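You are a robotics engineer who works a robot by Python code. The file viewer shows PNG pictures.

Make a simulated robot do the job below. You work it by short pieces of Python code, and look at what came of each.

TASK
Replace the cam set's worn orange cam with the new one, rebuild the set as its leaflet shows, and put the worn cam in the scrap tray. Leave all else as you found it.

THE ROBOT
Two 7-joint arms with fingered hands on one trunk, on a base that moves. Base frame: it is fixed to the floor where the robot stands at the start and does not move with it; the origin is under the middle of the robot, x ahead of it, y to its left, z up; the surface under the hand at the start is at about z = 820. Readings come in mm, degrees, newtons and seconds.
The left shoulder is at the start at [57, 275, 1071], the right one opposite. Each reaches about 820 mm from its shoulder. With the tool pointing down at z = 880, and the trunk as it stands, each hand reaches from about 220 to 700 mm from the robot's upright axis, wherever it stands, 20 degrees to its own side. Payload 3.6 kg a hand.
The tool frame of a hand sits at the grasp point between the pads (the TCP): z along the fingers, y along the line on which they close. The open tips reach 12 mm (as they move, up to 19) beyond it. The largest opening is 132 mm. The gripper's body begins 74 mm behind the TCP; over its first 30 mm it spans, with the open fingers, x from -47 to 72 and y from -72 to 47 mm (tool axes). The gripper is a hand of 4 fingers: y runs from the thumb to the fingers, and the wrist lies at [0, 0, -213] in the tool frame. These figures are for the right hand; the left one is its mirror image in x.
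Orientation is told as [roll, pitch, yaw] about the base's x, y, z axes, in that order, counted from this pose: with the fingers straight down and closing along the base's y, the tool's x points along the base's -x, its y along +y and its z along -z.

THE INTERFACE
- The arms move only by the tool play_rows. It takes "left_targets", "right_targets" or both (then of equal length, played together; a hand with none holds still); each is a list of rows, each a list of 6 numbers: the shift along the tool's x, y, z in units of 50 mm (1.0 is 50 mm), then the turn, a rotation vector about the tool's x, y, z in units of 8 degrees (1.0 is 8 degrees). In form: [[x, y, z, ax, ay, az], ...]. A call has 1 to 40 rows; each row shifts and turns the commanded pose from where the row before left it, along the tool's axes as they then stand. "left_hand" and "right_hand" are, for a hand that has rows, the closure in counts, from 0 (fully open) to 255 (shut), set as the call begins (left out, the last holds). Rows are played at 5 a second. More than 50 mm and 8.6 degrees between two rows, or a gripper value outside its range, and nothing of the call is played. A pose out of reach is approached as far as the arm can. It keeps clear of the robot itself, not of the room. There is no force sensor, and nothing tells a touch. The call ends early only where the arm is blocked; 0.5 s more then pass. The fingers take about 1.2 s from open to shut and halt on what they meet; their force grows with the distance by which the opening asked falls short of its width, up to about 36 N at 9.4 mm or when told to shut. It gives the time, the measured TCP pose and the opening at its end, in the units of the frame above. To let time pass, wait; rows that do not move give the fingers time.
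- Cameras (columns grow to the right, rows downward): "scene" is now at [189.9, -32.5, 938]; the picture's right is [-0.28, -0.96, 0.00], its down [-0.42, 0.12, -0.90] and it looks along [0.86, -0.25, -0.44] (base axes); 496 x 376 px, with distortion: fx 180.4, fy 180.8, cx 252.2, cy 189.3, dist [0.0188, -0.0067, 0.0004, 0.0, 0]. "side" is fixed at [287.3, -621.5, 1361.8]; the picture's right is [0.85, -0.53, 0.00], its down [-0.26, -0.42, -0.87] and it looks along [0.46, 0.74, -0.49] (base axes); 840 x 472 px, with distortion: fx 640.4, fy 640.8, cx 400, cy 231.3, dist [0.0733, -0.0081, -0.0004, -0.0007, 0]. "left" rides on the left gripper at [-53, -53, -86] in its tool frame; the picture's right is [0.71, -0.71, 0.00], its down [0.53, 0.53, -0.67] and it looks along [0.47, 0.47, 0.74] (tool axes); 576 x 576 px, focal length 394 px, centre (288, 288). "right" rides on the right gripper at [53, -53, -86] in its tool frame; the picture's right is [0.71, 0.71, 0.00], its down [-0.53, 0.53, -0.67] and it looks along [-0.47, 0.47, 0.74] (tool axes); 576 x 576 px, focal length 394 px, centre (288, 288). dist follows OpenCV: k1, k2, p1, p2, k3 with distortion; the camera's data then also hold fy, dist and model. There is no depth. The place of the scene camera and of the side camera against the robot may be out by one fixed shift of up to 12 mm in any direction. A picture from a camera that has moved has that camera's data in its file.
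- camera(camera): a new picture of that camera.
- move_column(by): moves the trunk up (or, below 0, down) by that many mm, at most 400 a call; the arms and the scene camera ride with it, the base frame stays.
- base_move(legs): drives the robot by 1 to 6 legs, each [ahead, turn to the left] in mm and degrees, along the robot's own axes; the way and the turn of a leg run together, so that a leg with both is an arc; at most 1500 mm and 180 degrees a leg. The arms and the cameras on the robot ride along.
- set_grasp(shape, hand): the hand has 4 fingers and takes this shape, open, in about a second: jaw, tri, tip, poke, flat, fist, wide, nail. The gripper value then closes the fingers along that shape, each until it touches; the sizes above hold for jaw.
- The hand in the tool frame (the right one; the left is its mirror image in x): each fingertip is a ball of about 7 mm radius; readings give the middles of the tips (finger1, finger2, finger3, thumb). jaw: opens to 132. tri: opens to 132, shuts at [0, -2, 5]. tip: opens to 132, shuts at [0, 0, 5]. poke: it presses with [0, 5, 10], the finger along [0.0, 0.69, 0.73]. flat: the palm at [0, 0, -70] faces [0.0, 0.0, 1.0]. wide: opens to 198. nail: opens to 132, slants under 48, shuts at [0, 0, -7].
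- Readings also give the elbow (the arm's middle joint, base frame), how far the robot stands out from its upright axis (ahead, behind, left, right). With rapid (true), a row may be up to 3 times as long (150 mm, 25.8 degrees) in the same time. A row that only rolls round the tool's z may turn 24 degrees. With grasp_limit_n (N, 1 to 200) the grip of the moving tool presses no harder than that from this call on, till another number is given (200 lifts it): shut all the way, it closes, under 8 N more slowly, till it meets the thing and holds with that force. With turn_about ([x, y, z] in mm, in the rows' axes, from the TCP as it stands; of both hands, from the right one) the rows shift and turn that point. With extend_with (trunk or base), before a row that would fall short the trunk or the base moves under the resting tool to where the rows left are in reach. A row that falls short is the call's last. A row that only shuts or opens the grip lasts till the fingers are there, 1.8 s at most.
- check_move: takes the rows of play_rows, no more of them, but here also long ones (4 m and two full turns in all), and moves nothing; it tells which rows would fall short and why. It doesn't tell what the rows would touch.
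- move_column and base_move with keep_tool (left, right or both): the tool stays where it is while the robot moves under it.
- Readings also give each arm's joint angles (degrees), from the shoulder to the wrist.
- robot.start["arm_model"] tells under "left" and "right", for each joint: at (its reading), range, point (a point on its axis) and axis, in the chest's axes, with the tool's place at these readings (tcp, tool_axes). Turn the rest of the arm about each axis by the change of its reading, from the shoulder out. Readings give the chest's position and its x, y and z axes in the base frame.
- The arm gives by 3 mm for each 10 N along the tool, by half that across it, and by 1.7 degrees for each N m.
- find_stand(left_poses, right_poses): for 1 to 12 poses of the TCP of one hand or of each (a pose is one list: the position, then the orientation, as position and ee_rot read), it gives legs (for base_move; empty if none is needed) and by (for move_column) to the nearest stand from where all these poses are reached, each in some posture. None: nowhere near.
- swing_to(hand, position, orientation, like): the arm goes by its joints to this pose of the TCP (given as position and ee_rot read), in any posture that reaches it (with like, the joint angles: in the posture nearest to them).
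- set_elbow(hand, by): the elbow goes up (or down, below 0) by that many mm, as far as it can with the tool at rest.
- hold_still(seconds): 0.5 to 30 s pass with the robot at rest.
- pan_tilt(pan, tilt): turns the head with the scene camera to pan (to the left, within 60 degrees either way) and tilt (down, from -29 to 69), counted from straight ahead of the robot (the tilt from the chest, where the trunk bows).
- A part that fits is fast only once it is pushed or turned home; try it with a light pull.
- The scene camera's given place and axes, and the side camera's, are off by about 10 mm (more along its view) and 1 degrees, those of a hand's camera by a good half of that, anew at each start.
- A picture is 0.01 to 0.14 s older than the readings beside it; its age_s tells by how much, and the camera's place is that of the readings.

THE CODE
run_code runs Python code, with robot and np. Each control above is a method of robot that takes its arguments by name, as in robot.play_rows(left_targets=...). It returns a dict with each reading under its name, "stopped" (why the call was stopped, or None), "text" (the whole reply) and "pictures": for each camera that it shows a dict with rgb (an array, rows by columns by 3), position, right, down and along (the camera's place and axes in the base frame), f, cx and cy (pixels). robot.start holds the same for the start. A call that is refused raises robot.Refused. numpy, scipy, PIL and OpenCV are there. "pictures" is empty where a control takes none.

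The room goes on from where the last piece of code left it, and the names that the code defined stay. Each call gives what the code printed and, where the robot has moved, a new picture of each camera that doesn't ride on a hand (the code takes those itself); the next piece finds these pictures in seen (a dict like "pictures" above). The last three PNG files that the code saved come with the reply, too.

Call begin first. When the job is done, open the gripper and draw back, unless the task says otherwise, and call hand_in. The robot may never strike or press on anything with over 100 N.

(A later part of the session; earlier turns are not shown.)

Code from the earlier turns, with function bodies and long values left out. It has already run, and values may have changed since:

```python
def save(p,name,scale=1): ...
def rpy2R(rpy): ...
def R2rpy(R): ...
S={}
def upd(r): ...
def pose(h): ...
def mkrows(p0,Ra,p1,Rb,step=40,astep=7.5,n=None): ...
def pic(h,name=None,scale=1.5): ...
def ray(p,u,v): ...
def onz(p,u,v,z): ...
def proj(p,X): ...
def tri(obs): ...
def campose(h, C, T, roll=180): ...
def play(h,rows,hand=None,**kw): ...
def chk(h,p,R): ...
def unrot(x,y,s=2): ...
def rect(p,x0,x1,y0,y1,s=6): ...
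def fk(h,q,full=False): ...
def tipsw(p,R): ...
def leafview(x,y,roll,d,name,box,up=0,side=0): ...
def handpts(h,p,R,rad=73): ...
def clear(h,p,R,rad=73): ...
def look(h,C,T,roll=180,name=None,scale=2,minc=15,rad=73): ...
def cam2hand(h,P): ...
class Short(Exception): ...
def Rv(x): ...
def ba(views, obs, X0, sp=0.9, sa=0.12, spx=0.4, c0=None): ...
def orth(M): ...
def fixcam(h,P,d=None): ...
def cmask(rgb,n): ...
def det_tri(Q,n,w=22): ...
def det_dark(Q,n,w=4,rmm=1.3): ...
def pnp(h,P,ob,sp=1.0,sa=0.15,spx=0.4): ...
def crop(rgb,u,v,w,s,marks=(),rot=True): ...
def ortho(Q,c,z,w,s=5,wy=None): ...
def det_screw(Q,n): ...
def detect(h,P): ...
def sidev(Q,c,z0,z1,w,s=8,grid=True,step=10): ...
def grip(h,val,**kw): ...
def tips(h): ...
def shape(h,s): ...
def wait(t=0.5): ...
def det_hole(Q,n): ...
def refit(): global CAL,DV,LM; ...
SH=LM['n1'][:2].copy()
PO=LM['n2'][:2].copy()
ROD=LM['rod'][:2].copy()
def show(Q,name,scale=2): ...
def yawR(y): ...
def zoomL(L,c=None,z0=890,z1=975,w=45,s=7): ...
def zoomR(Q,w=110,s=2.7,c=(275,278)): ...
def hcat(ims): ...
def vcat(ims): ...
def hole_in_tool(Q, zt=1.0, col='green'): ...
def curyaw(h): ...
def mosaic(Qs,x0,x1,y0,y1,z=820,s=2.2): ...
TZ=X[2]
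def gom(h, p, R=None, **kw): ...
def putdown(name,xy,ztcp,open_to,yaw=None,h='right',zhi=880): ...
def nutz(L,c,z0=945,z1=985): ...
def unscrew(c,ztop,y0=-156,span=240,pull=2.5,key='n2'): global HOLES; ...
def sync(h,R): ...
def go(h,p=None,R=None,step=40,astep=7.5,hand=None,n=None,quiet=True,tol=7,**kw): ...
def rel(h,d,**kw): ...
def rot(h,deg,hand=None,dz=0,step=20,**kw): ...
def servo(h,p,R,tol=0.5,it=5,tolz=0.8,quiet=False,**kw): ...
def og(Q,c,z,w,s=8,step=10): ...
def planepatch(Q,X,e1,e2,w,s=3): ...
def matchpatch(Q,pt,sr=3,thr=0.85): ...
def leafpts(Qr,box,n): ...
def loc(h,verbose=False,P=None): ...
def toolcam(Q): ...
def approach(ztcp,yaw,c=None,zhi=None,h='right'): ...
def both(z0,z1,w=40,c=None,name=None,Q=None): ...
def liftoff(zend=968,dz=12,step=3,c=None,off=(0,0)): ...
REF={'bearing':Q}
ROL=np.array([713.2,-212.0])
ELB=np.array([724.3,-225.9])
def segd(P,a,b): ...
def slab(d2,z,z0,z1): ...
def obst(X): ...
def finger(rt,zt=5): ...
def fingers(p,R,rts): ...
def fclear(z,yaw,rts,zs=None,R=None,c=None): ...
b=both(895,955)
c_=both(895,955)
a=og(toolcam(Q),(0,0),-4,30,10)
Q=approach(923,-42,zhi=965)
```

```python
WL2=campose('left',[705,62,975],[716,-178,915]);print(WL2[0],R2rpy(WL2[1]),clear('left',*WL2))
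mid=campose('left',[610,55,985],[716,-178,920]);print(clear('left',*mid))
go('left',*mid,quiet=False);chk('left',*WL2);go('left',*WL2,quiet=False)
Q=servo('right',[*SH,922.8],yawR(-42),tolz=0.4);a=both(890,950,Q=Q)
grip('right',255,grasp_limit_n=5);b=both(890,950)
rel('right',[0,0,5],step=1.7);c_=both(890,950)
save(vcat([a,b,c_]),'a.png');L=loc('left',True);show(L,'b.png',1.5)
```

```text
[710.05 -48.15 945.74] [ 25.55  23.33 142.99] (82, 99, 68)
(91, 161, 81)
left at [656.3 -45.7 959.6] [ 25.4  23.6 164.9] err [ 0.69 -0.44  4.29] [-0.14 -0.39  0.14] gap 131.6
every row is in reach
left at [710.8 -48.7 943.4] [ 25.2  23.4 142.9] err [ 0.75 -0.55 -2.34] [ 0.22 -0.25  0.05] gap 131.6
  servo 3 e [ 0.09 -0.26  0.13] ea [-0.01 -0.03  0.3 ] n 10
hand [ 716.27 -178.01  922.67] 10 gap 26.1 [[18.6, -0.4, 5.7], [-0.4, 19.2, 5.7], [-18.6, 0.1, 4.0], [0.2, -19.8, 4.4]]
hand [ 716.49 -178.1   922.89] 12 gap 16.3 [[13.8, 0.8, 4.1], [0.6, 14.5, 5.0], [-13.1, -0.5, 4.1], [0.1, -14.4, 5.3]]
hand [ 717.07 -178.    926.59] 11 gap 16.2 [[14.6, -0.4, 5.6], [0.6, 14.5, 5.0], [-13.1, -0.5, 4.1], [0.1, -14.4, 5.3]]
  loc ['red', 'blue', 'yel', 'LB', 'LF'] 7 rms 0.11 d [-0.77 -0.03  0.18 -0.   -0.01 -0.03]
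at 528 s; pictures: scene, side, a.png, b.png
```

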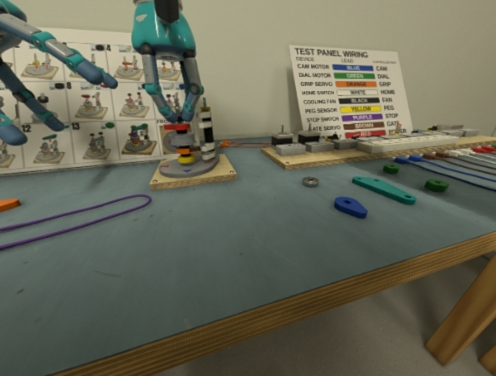

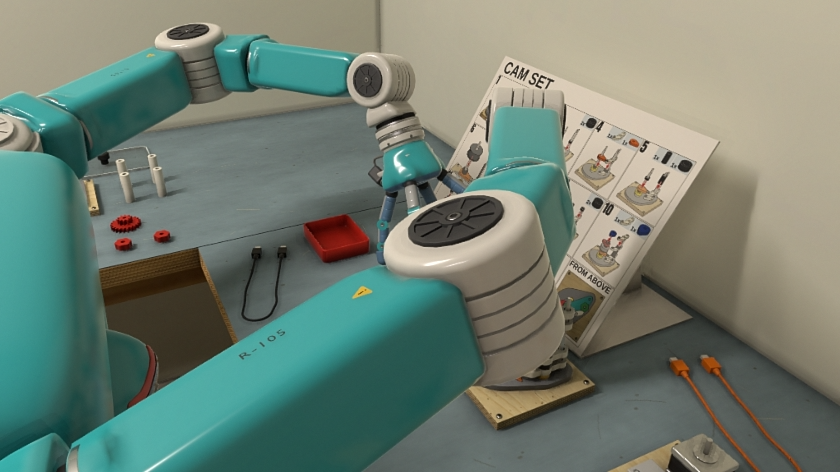

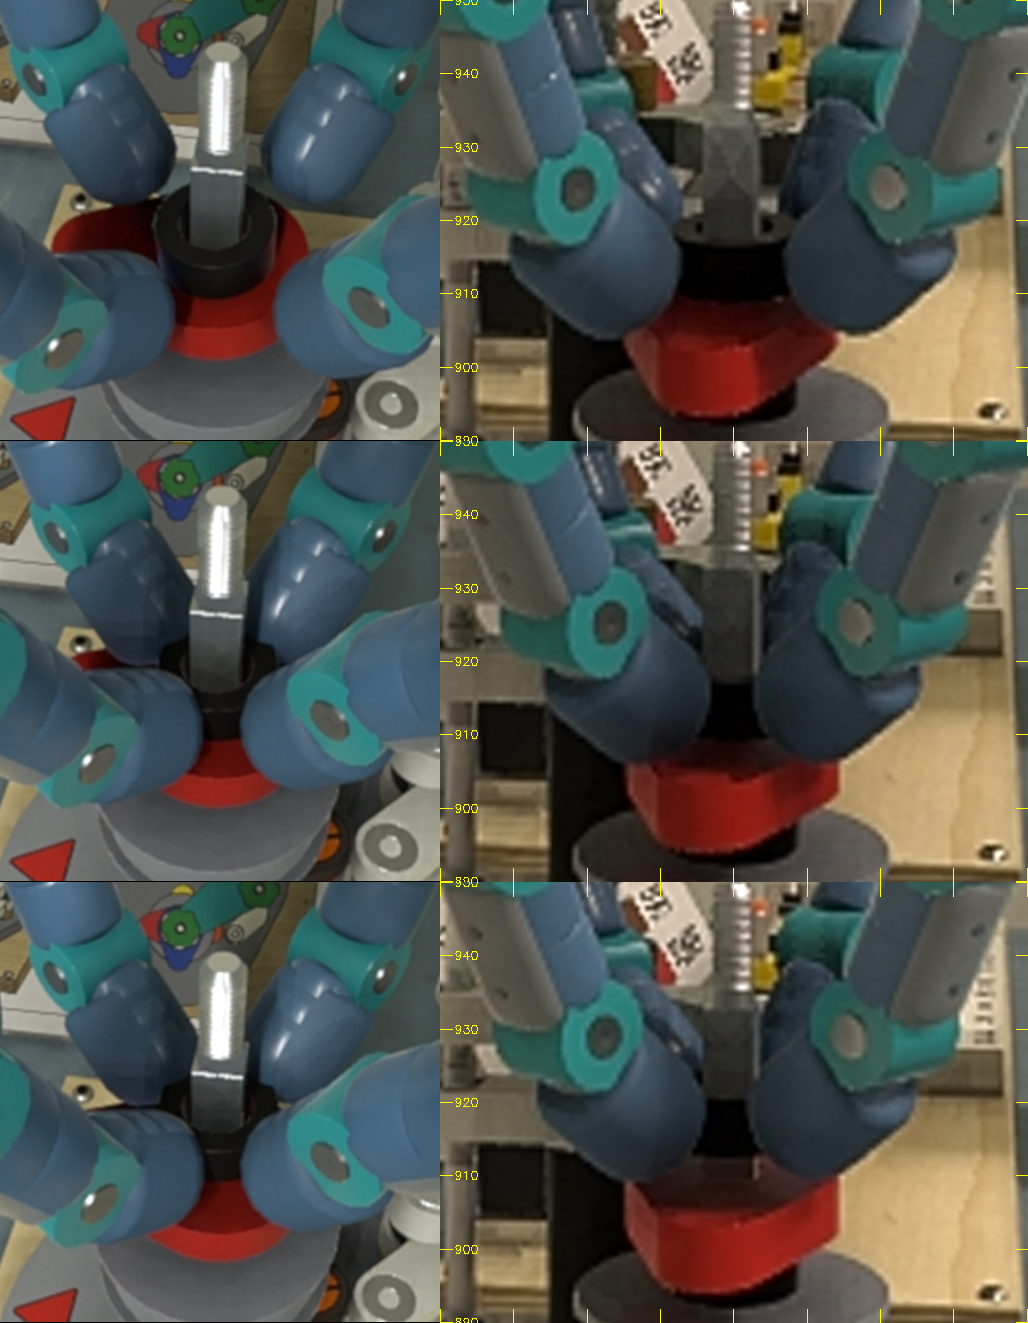

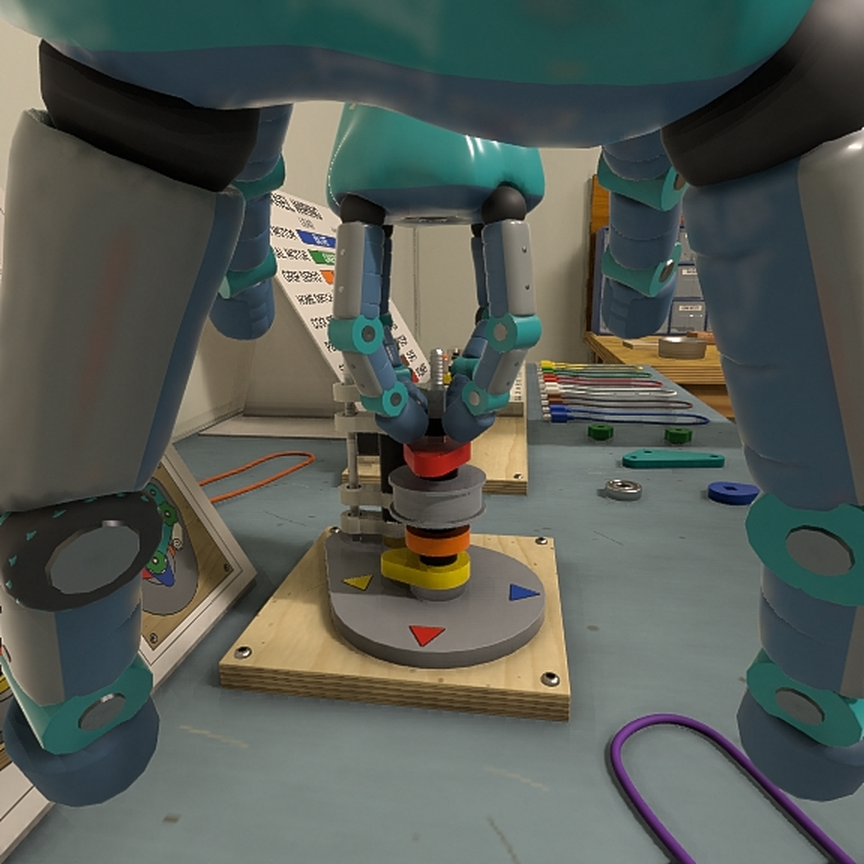

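```python
Q=liftoff(975,dz=10);REF['sp1']=Q;a0=og(toolcam(Q),(0,0),-5,20,10)
go('right',[592,-283,975],yawR(-42))
putdown('sp1',(592,-283),TZ+12.8,200)
go('right',[620,-270,975]);grip('right',176);print(S['right_finger_gap'])
Q=approach(913.3,-45,zhi=965)
a=both(880,940,Q=Q)
grip('right',255,grasp_limit_n=5);b=both(880,940)
rel('right',[0,0,5],step=1.7);c_=both(880,940)
save(vcat([a,b,c_]),'a.png');save(a0,'b.png')
```

```text
down at [ 594.1 -286.1  832.9] 16.5
41.4
  servo 3 e [0.4  0.25 0.35] ea [-0.08  0.21  0.06] n 9
hand [ 715.96 -178.52  912.95] 9 gap 41.6 [[26.9, 0.1, 4.5], [0.0, 26.5, 4.8], [-27.5, 0.3, 4.9], [0.0, -26.5, 4.9]]
hand [ 716.03 -178.49  913.15] 8 gap 24.5 [[20.3, 0.3, 6.3], [0.1, 21.9, 6.8], [-19.1, 0.2, 4.8], [0.3, -19.3, 4.7]]
hand [ 716.03 -178.17  917.63] 9 gap 25.8 [[20.3, 0.3, 6.3], [-0.4, 22.0, 4.8], [-19.1, 0.2, 4.8], [0.3, -19.3, 4.7]]
at 555 s; pictures: scene, side, p.png, a.png, b.png
```

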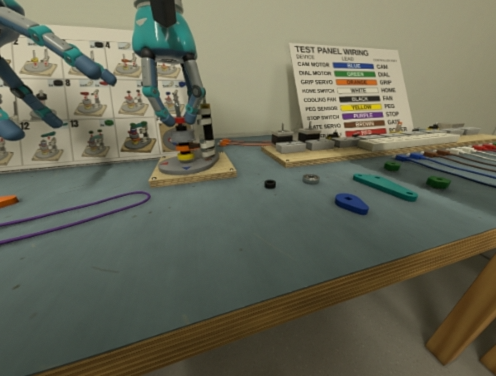

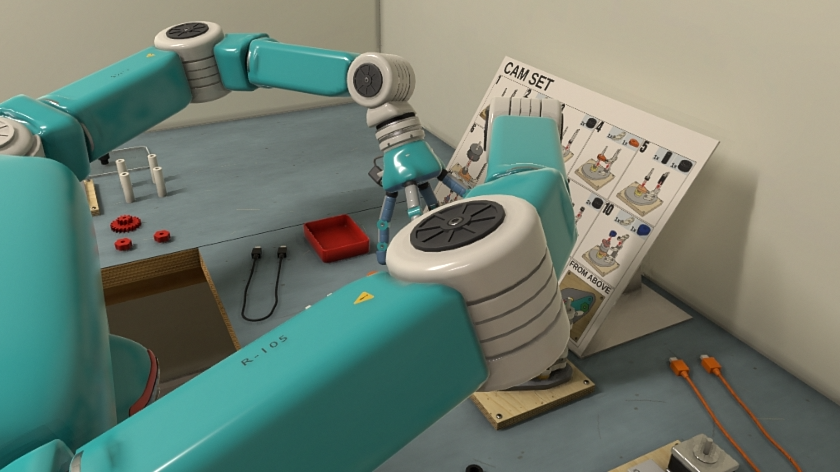

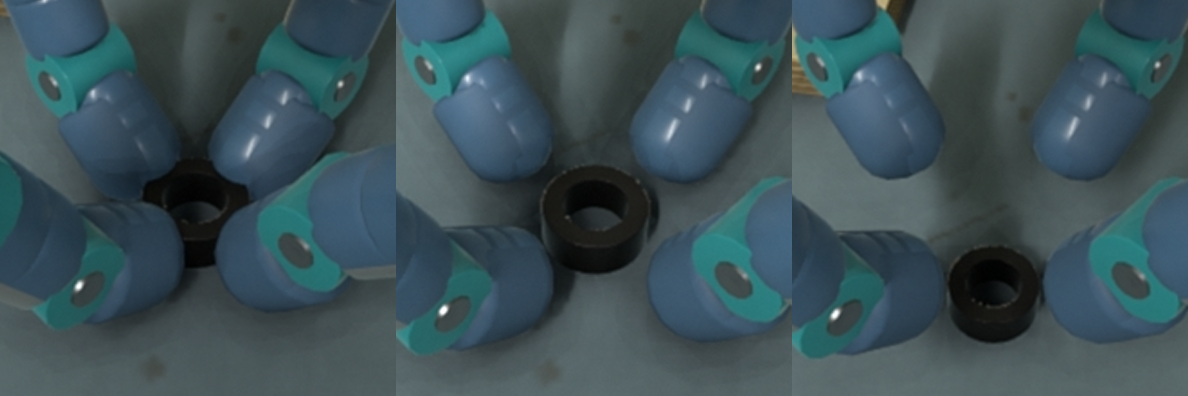

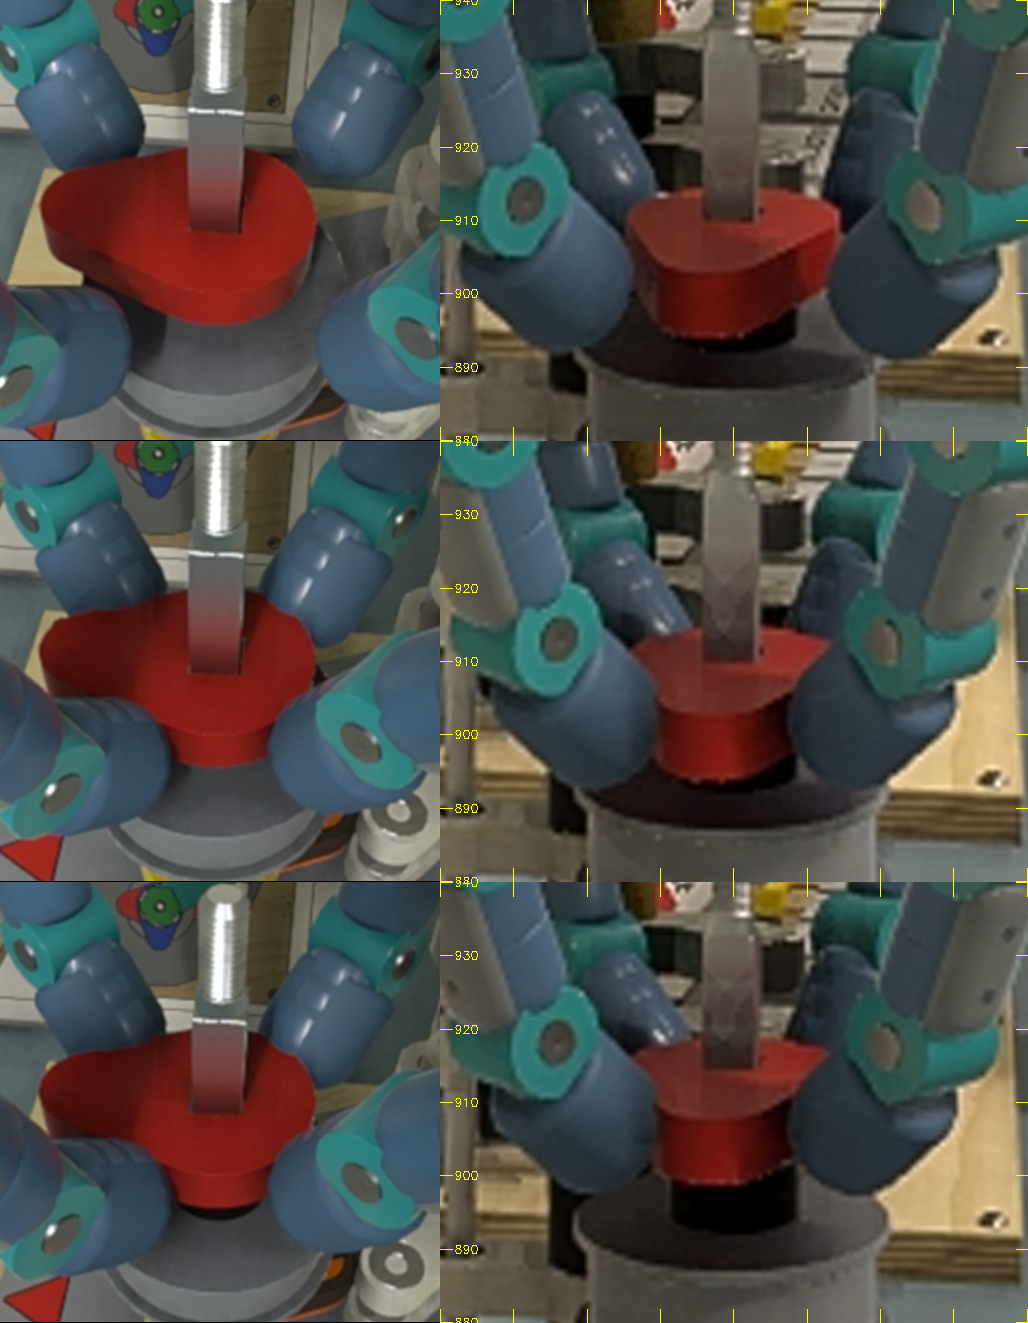

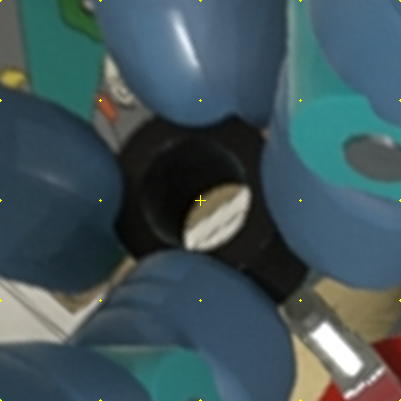

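```python
Q=liftoff(975,dz=10);REF['red']=Q;a0=og(toolcam(Q),(0,0),-3.5,30,10)
go('right',[518,-280,975],yawR(-45));chk('right',[518,-280,833],yawR(-45))
putdown('red',(518,-280),TZ+12.6,176)
go('right',[600,-260,975]);grip('right',205);print(S['right_finger_gap'])
Q=approach(906.8,-42,zhi=965)
a=both(875,935,Q=Q)
grip('right',255,grasp_limit_n=5);b=both(875,935)
rel('right',[0,0,5],step=1.7);c_=both(875,935)
save(vcat([a,b,c_]),'a.png');save(a0,'b.png')
```

```text
every row is in reach
down at [ 519.6 -280.7  833.4] 25.7
26.0
  servo 5 e [ 0.14  0.06 -0.76] ea [0.24 0.21 0.14] n 6
hand [ 716.23 -178.33  907.56] 6 gap 25.2 [[19.4, 0.4, 4.8], [0.5, 19.2, 4.9], [-19.4, -0.7, 4.9], [-0.4, -18.9, 5.6]]
hand [ 716.7  -177.88  907.82] 7 gap 16.7 [[13.4, 0.3, 5.5], [0.7, 13.7, 4.8], [-13.8, 0.3, 6.0], [0.4, -16.6, 5.4]]
hand [ 716.84 -178.95  908.55] 7 gap 16.8 [[13.4, 0.3, 5.5], [-0.5, 14.0, 4.2], [-11.8, -0.1, 4.4], [0.4, -13.4, 5.3]]
at 585 s; pictures: scene, side, p.png, a.png, b.png
```

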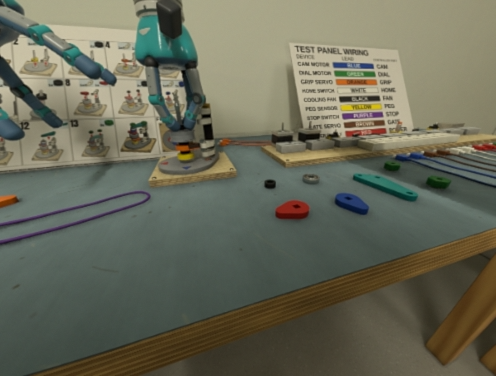

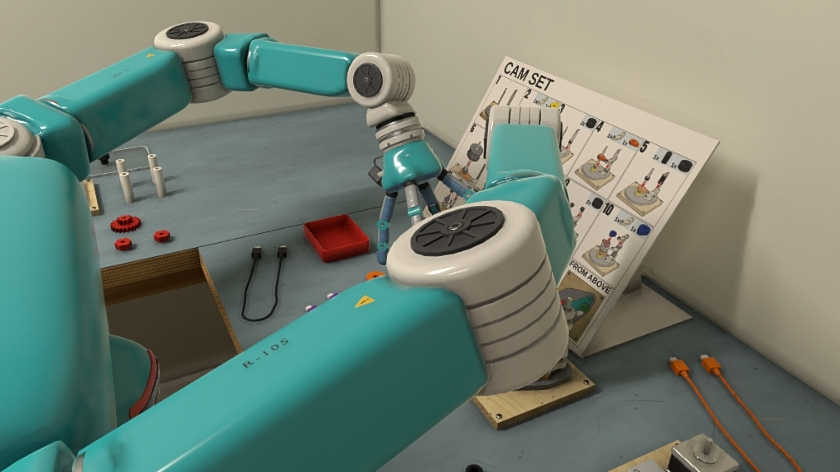

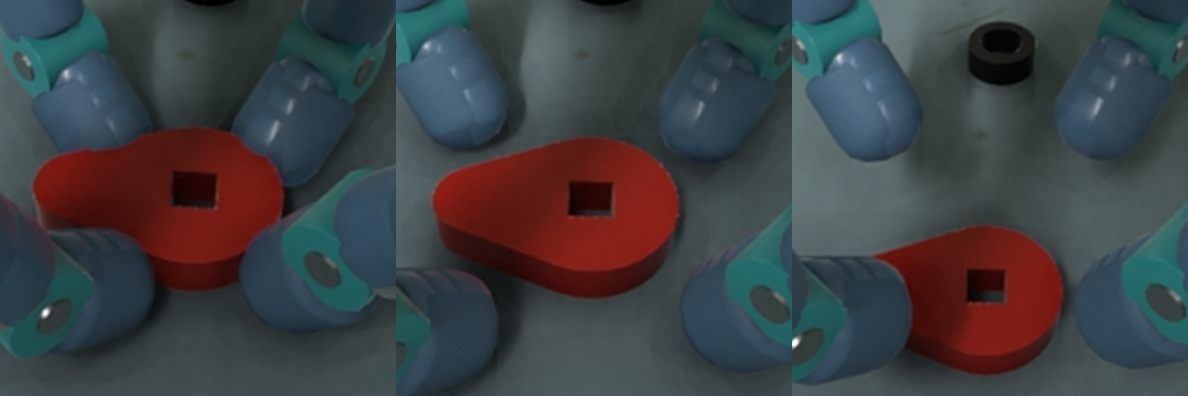

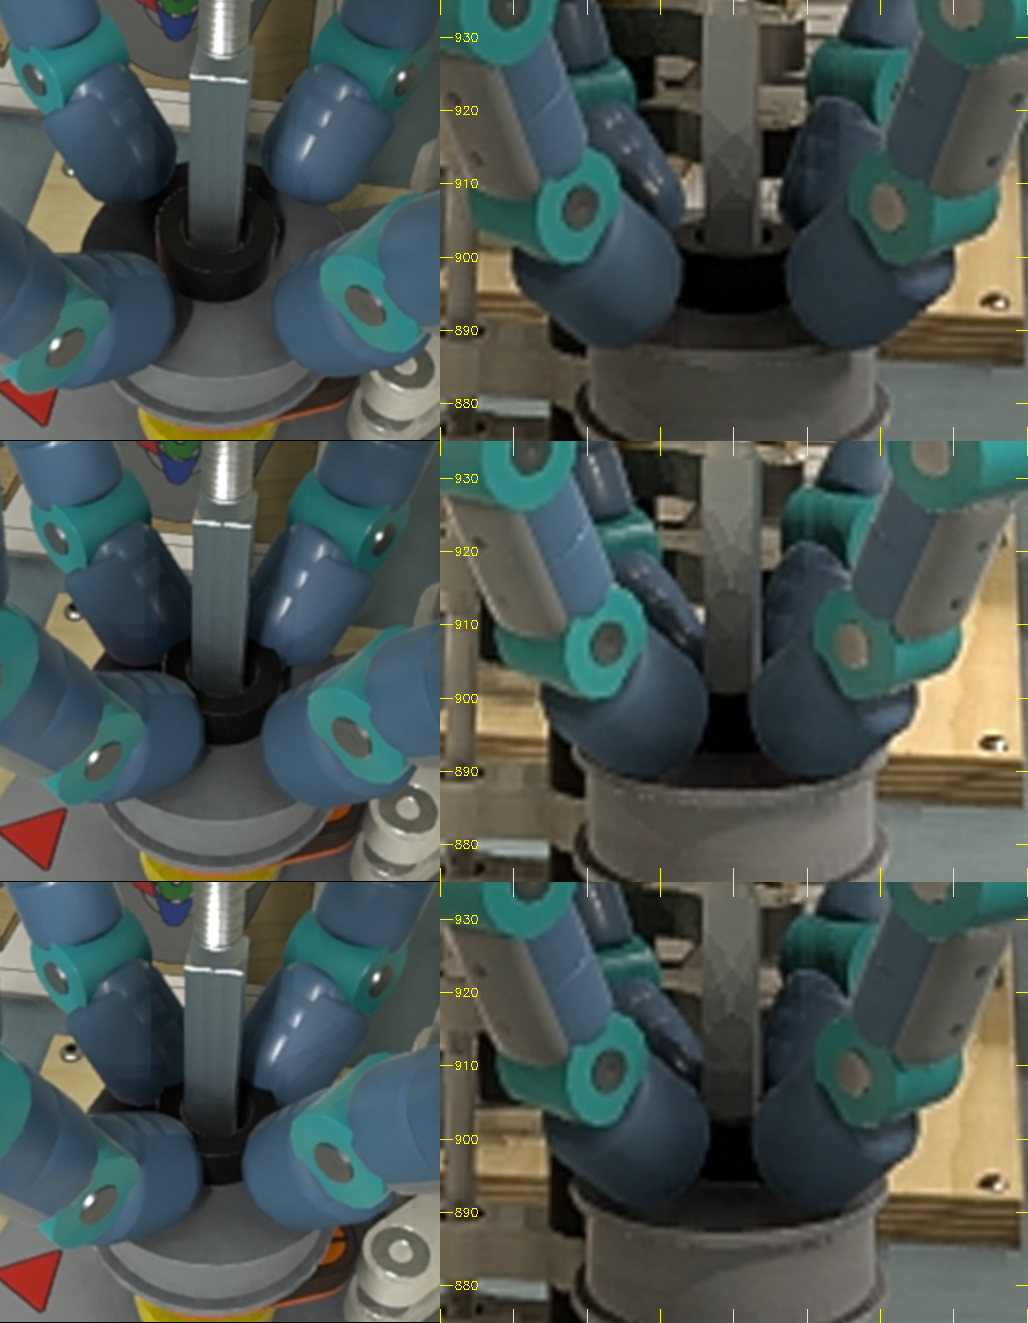

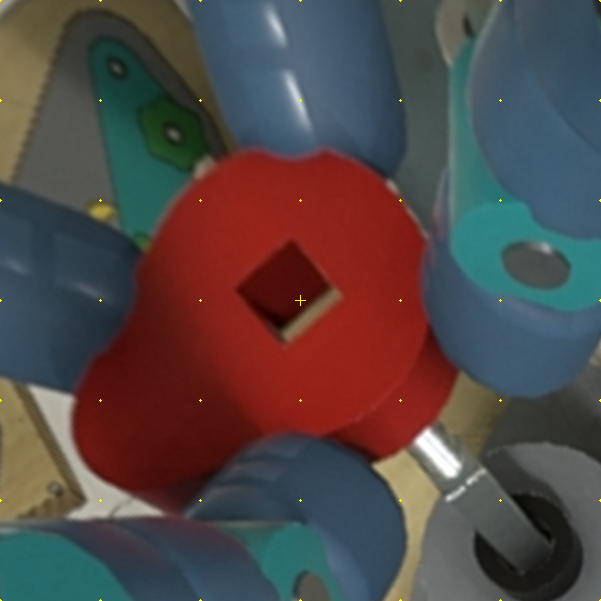

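```python
rel('right',[0,0,4],step=1.5);a=both(865,925)
rel('right',[0,0,6],step=2);b=both(865,925)
save(vcat([a,b]),'a.png')
```

```text
hand [ 716.01 -178.86  912.77] 7 gap 16.7 [[13.4, -0.5, 5.3], [0.2, 13.7, 5.0], [-12.9, -0.2, 4.7], [0.1, -13.6, 4.0]]
hand [ 715.72 -178.66  919.71] 10 gap 16.8 [[11.9, -0.1, 3.7], [0.2, 13.7, 5.0], [-13.1, -0.2, 4.0], [0.1, -13.6, 4.0]]
at 587 s; pictures: scene, side, a.png
```

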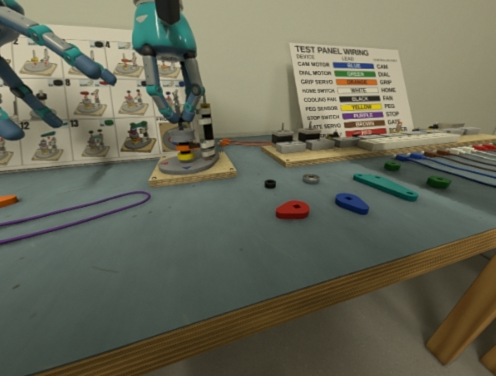

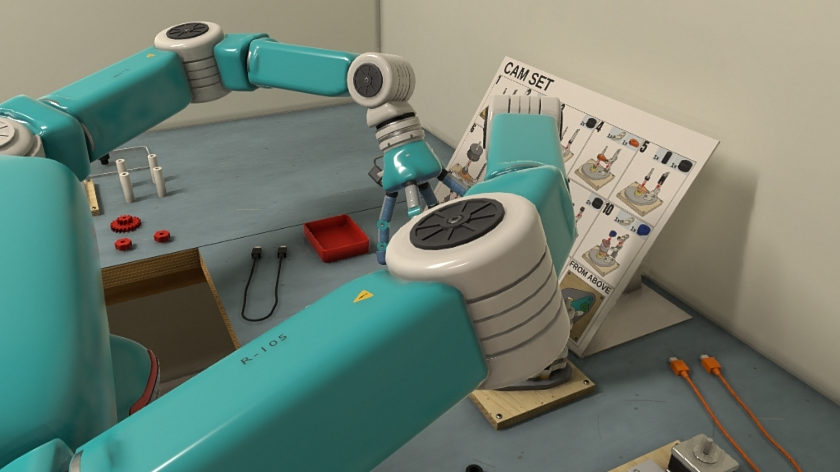

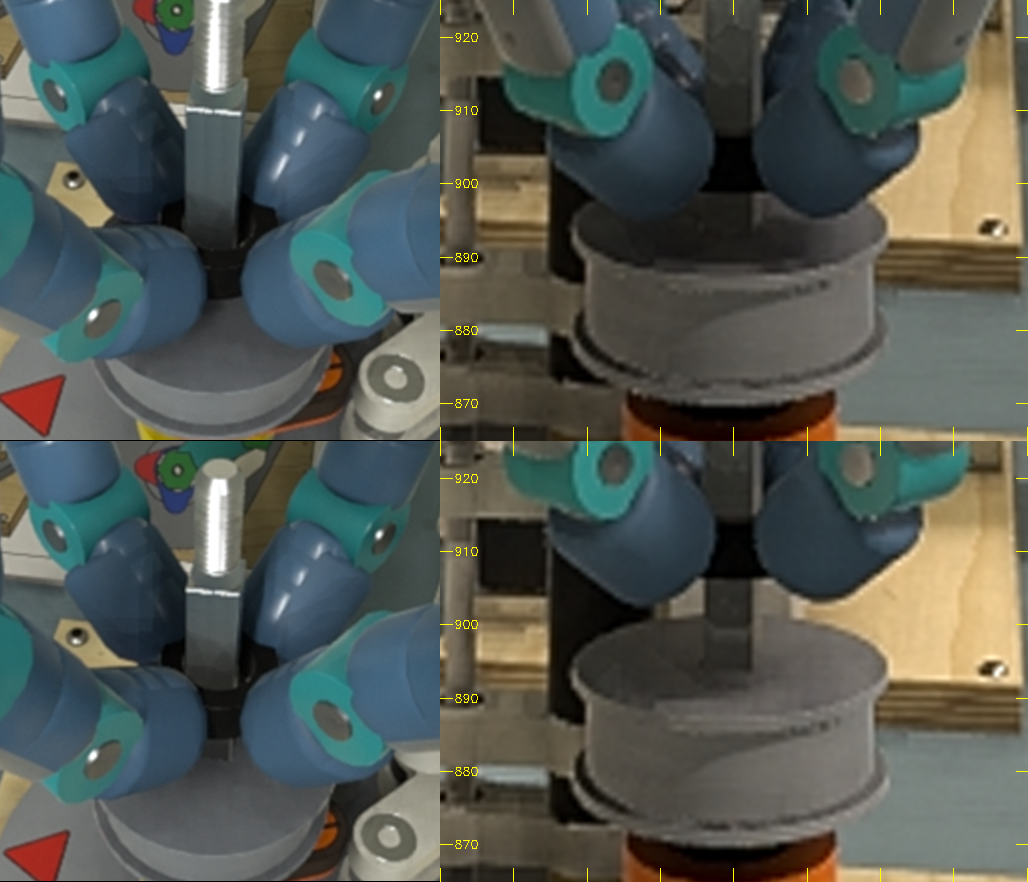

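```python
Q=liftoff(975,dz=10);REF['sp2']=Q
go('right',[600,-210,975],yawR(-42))
putdown('sp2',(600,-210),TZ+13.4,200)
go('right',[620,-210,975]);grip('right',160);print(S['right_finger_gap'])
Q=approach(892.5,-40,zhi=965)
a=both(860,920,w=45,Q=Q)
grip('right',255,grasp_limit_n=5);b=both(860,920,w=45)
rel('right',[0,0,5],step=1.7);c_=both(860,920,w=45)
save(vcat([a,b,c_]),'a.png')
```

```text
down at [ 602.1 -209.4  834.2] 16.8
48.6
  servo 2 e [ 0.21 -0.07 -0.27] ea [ 0.12 -0.23  0.37] n 7
hand [ 716.16 -178.2   892.77] 7 gap 48.6 [[30.7, -0.2, 5.1], [0.2, 30.5, 4.7], [-32.3, 0.4, 4.9], [-0.9, -30.9, 5.8]]
hand [ 715.41 -177.93  892.46] 6 gap 34.6 [[24.2, 0.2, 5.3], [-0.1, 26.6, 5.3], [-24.1, -0.3, 5.0], [-0.5, -22.5, 4.9]]
hand [ 715.6  -178.11  896.72] 7 gap 32.7 [[24.2, 0.2, 5.3], [0.5, 25.1, 5.3], [-24.1, -0.3, 5.0], [-0.1, -22.8, 6.2]]
at 617 s; pictures: scene, side, p.png, a.png
```

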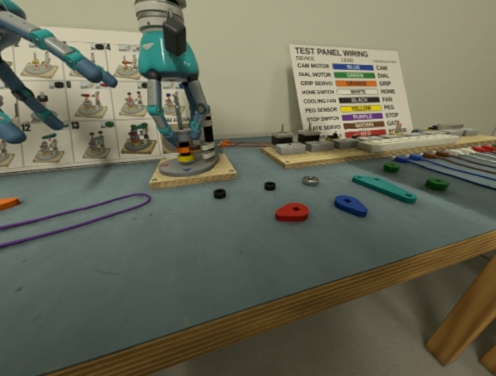

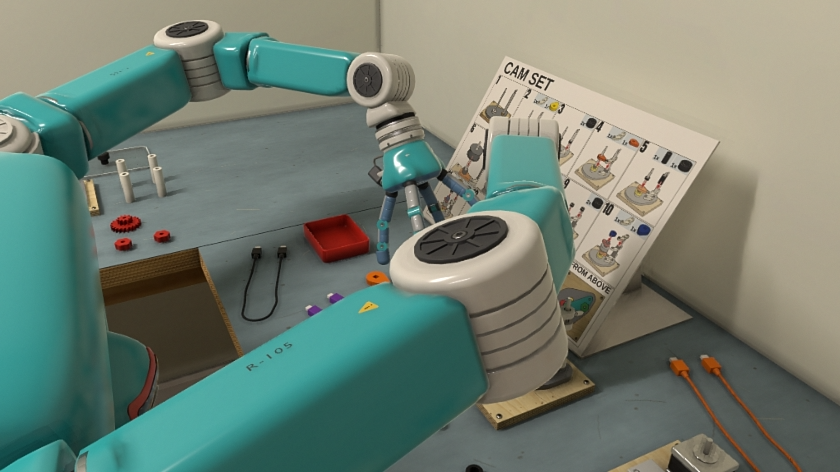

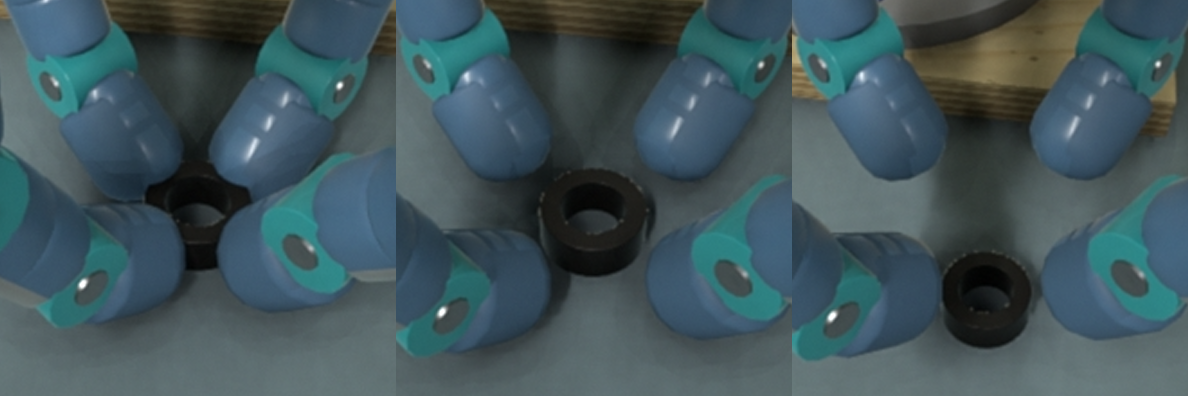

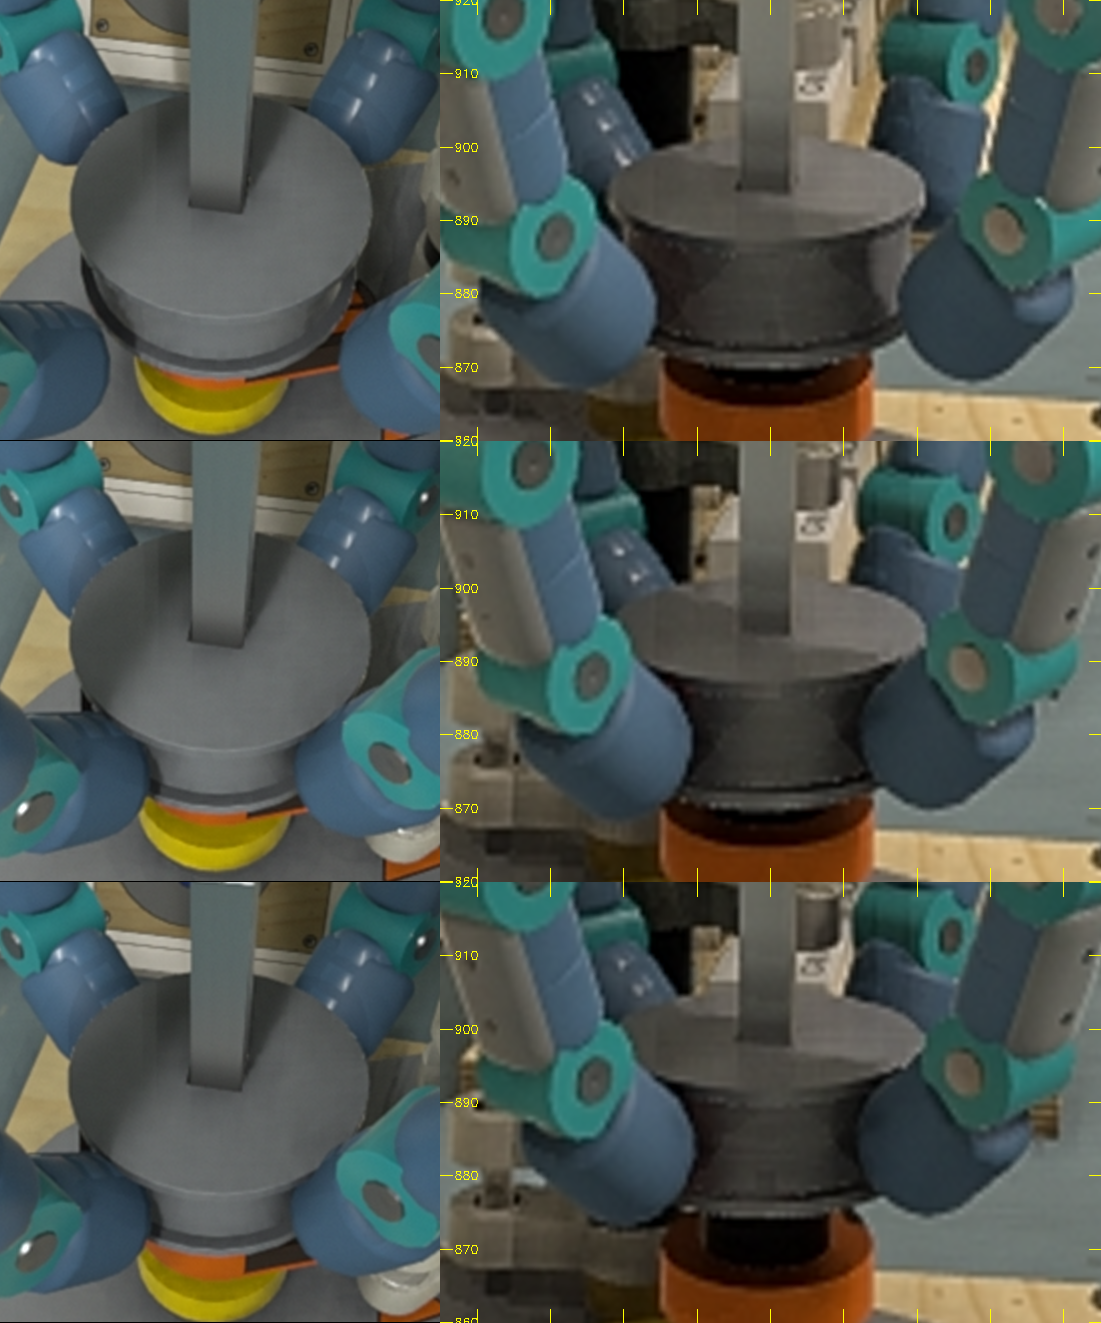

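```python
Q=liftoff(975,dz=10);REF['pulley']=Q;a0=og(toolcam(Q),(0,0),1.5,30,10)
t=chk('right',[530,-190,975],yawR(-40))
go('right',[530,-190,975],yawR(-40));t=chk('right',[530,-190,834],yawR(-40));assert 'every row' in t
putdown('pulley',(530,-190),TZ+14,155)
go('right',[600,-200,975]);grip('right',205);print(S['right_finger_gap'])
Q=approach(884.8,-41,zhi=965)
a=both(850,910,w=45,Q=Q)
grip('right',255,grasp_limit_n=5);b=both(850,910,w=45)
rel('right',[0,0,6],step=1.7);c_=both(850,910,w=45)
save(vcat([a,b,c_]),'a.png');save(a0,'b.png')
```

```text
every row is in reach
every row is in reach
down at [ 528.7 -189.6  833.7] 33.3
24.1
  servo 1 e [0.04 0.41 0.29] ea [ 0.16  0.06 -0.08] n 3
hand [ 716.32 -178.67  884.51] 3 gap 24.2 [[19.2, 0.9, 4.6], [-0.2, 20.1, 5.2], [-20.2, -0.3, 5.4], [-0.4, -19.0, 6.0]]
hand [ 716.13 -178.63  884.61] 3 gap 12.1 [[14.2, -0.2, 5.3], [0.6, 14.4, 4.7], [-13.4, 0.2, 5.3], [-0.4, -12.4, 6.1]]
hand [ 716.85 -178.08  890.01] 5 gap 12.2 [[14.2, -0.2, 5.3], [-0.2, 13.8, 5.4], [-13.4, 0.2, 6.1], [-1.0, -13.1, 6.3]]
at 648 s; pictures: scene, side, p.png, a.png, b.png
```

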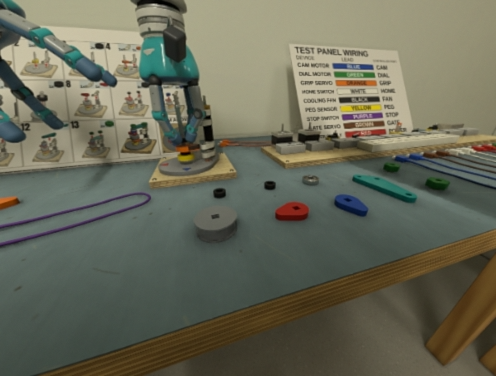

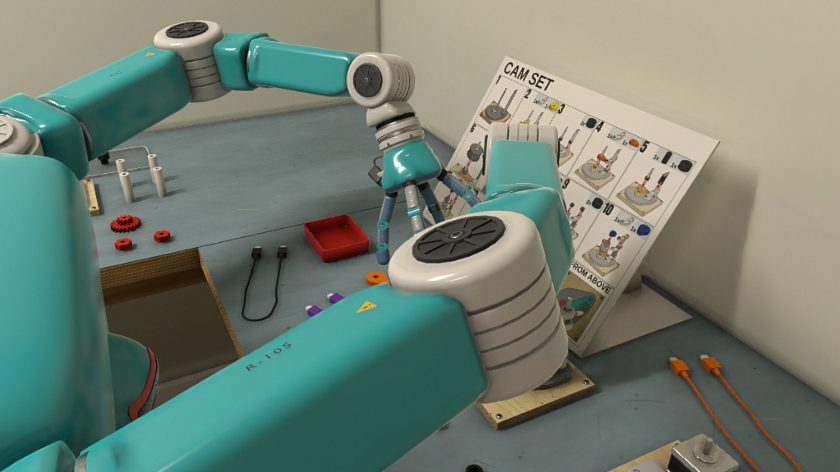

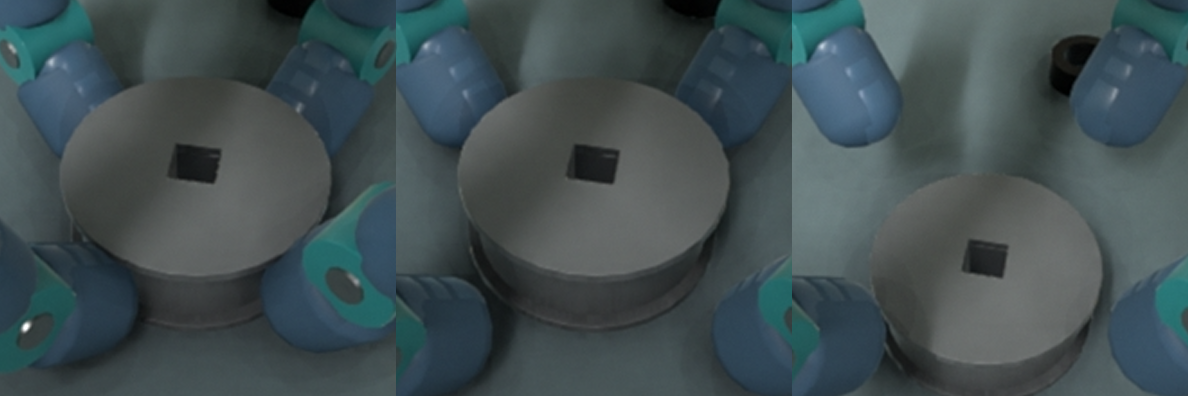

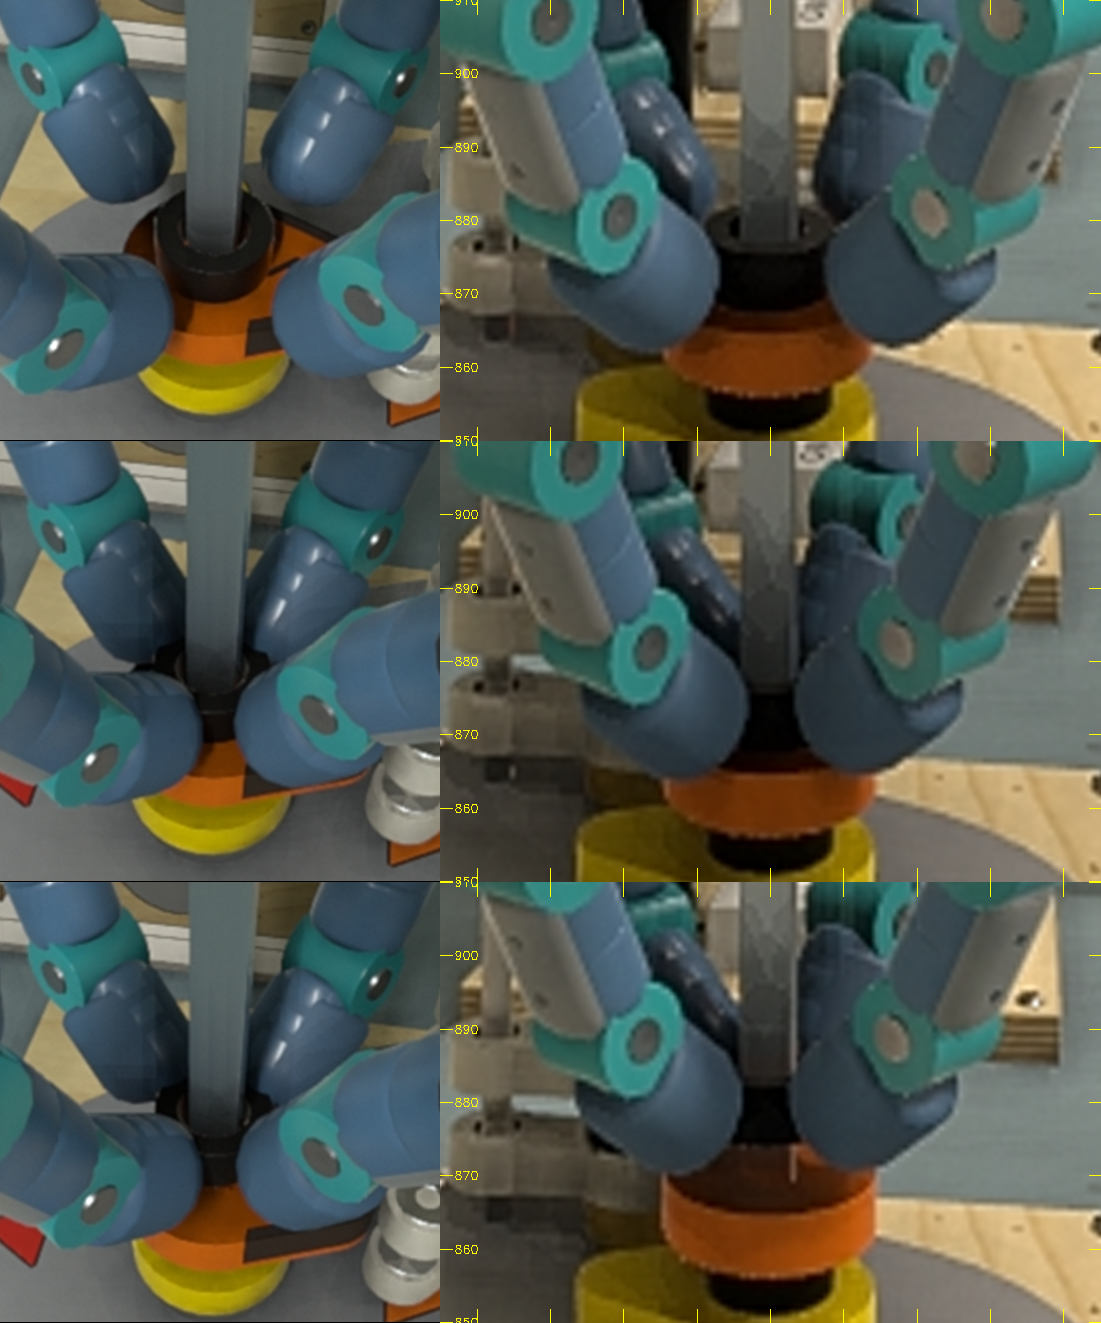

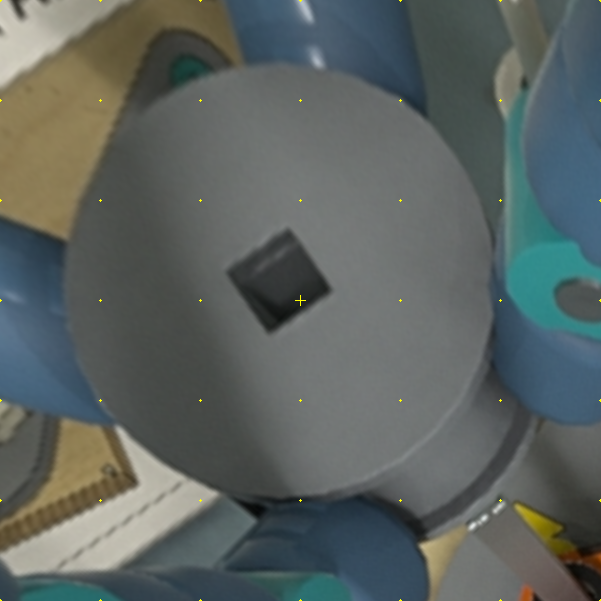

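```python
Q=liftoff(975,dz=10);REF['sp3']=Q
t=chk('right',[578,-145,975],yawR(-41));assert 'every row' in t
go('right',[578,-145,975],yawR(-41));t=chk('right',[578,-145,834],yawR(-41));assert 'every row' in t
putdown('sp3',(578,-145),TZ+13.5,200)
go('right',[600,-170,975]);grip('right',176);print(S['right_finger_gap'])
go('right',[*SH,975],yawR(-40));A1=loc('right',True)
Q=approach(900,-40,zhi=965);L=loc('left')
save(hcat([og(q,SH+[0,-8],871,35,8) for q in(A1,Q)]),'a.png');save(sidev(L,SH,845,990,60,7),'b.png')
```

```text
every row is in reach
every row is in reach
down at [ 578.4 -145.6  833.1] 13.1
39.7
  loc ['red', 'blue', 'LF'] 15 rms 0.13 d [ 0.44  0.5  -1.67  0.04  0.03 -0.07]
  servo 1 e [-0.22  0.26  0.43] ea [-0.02  0.17 -0.21] n 7
at 677 s; pictures: scene, side, p.png, a.png, b.png
```

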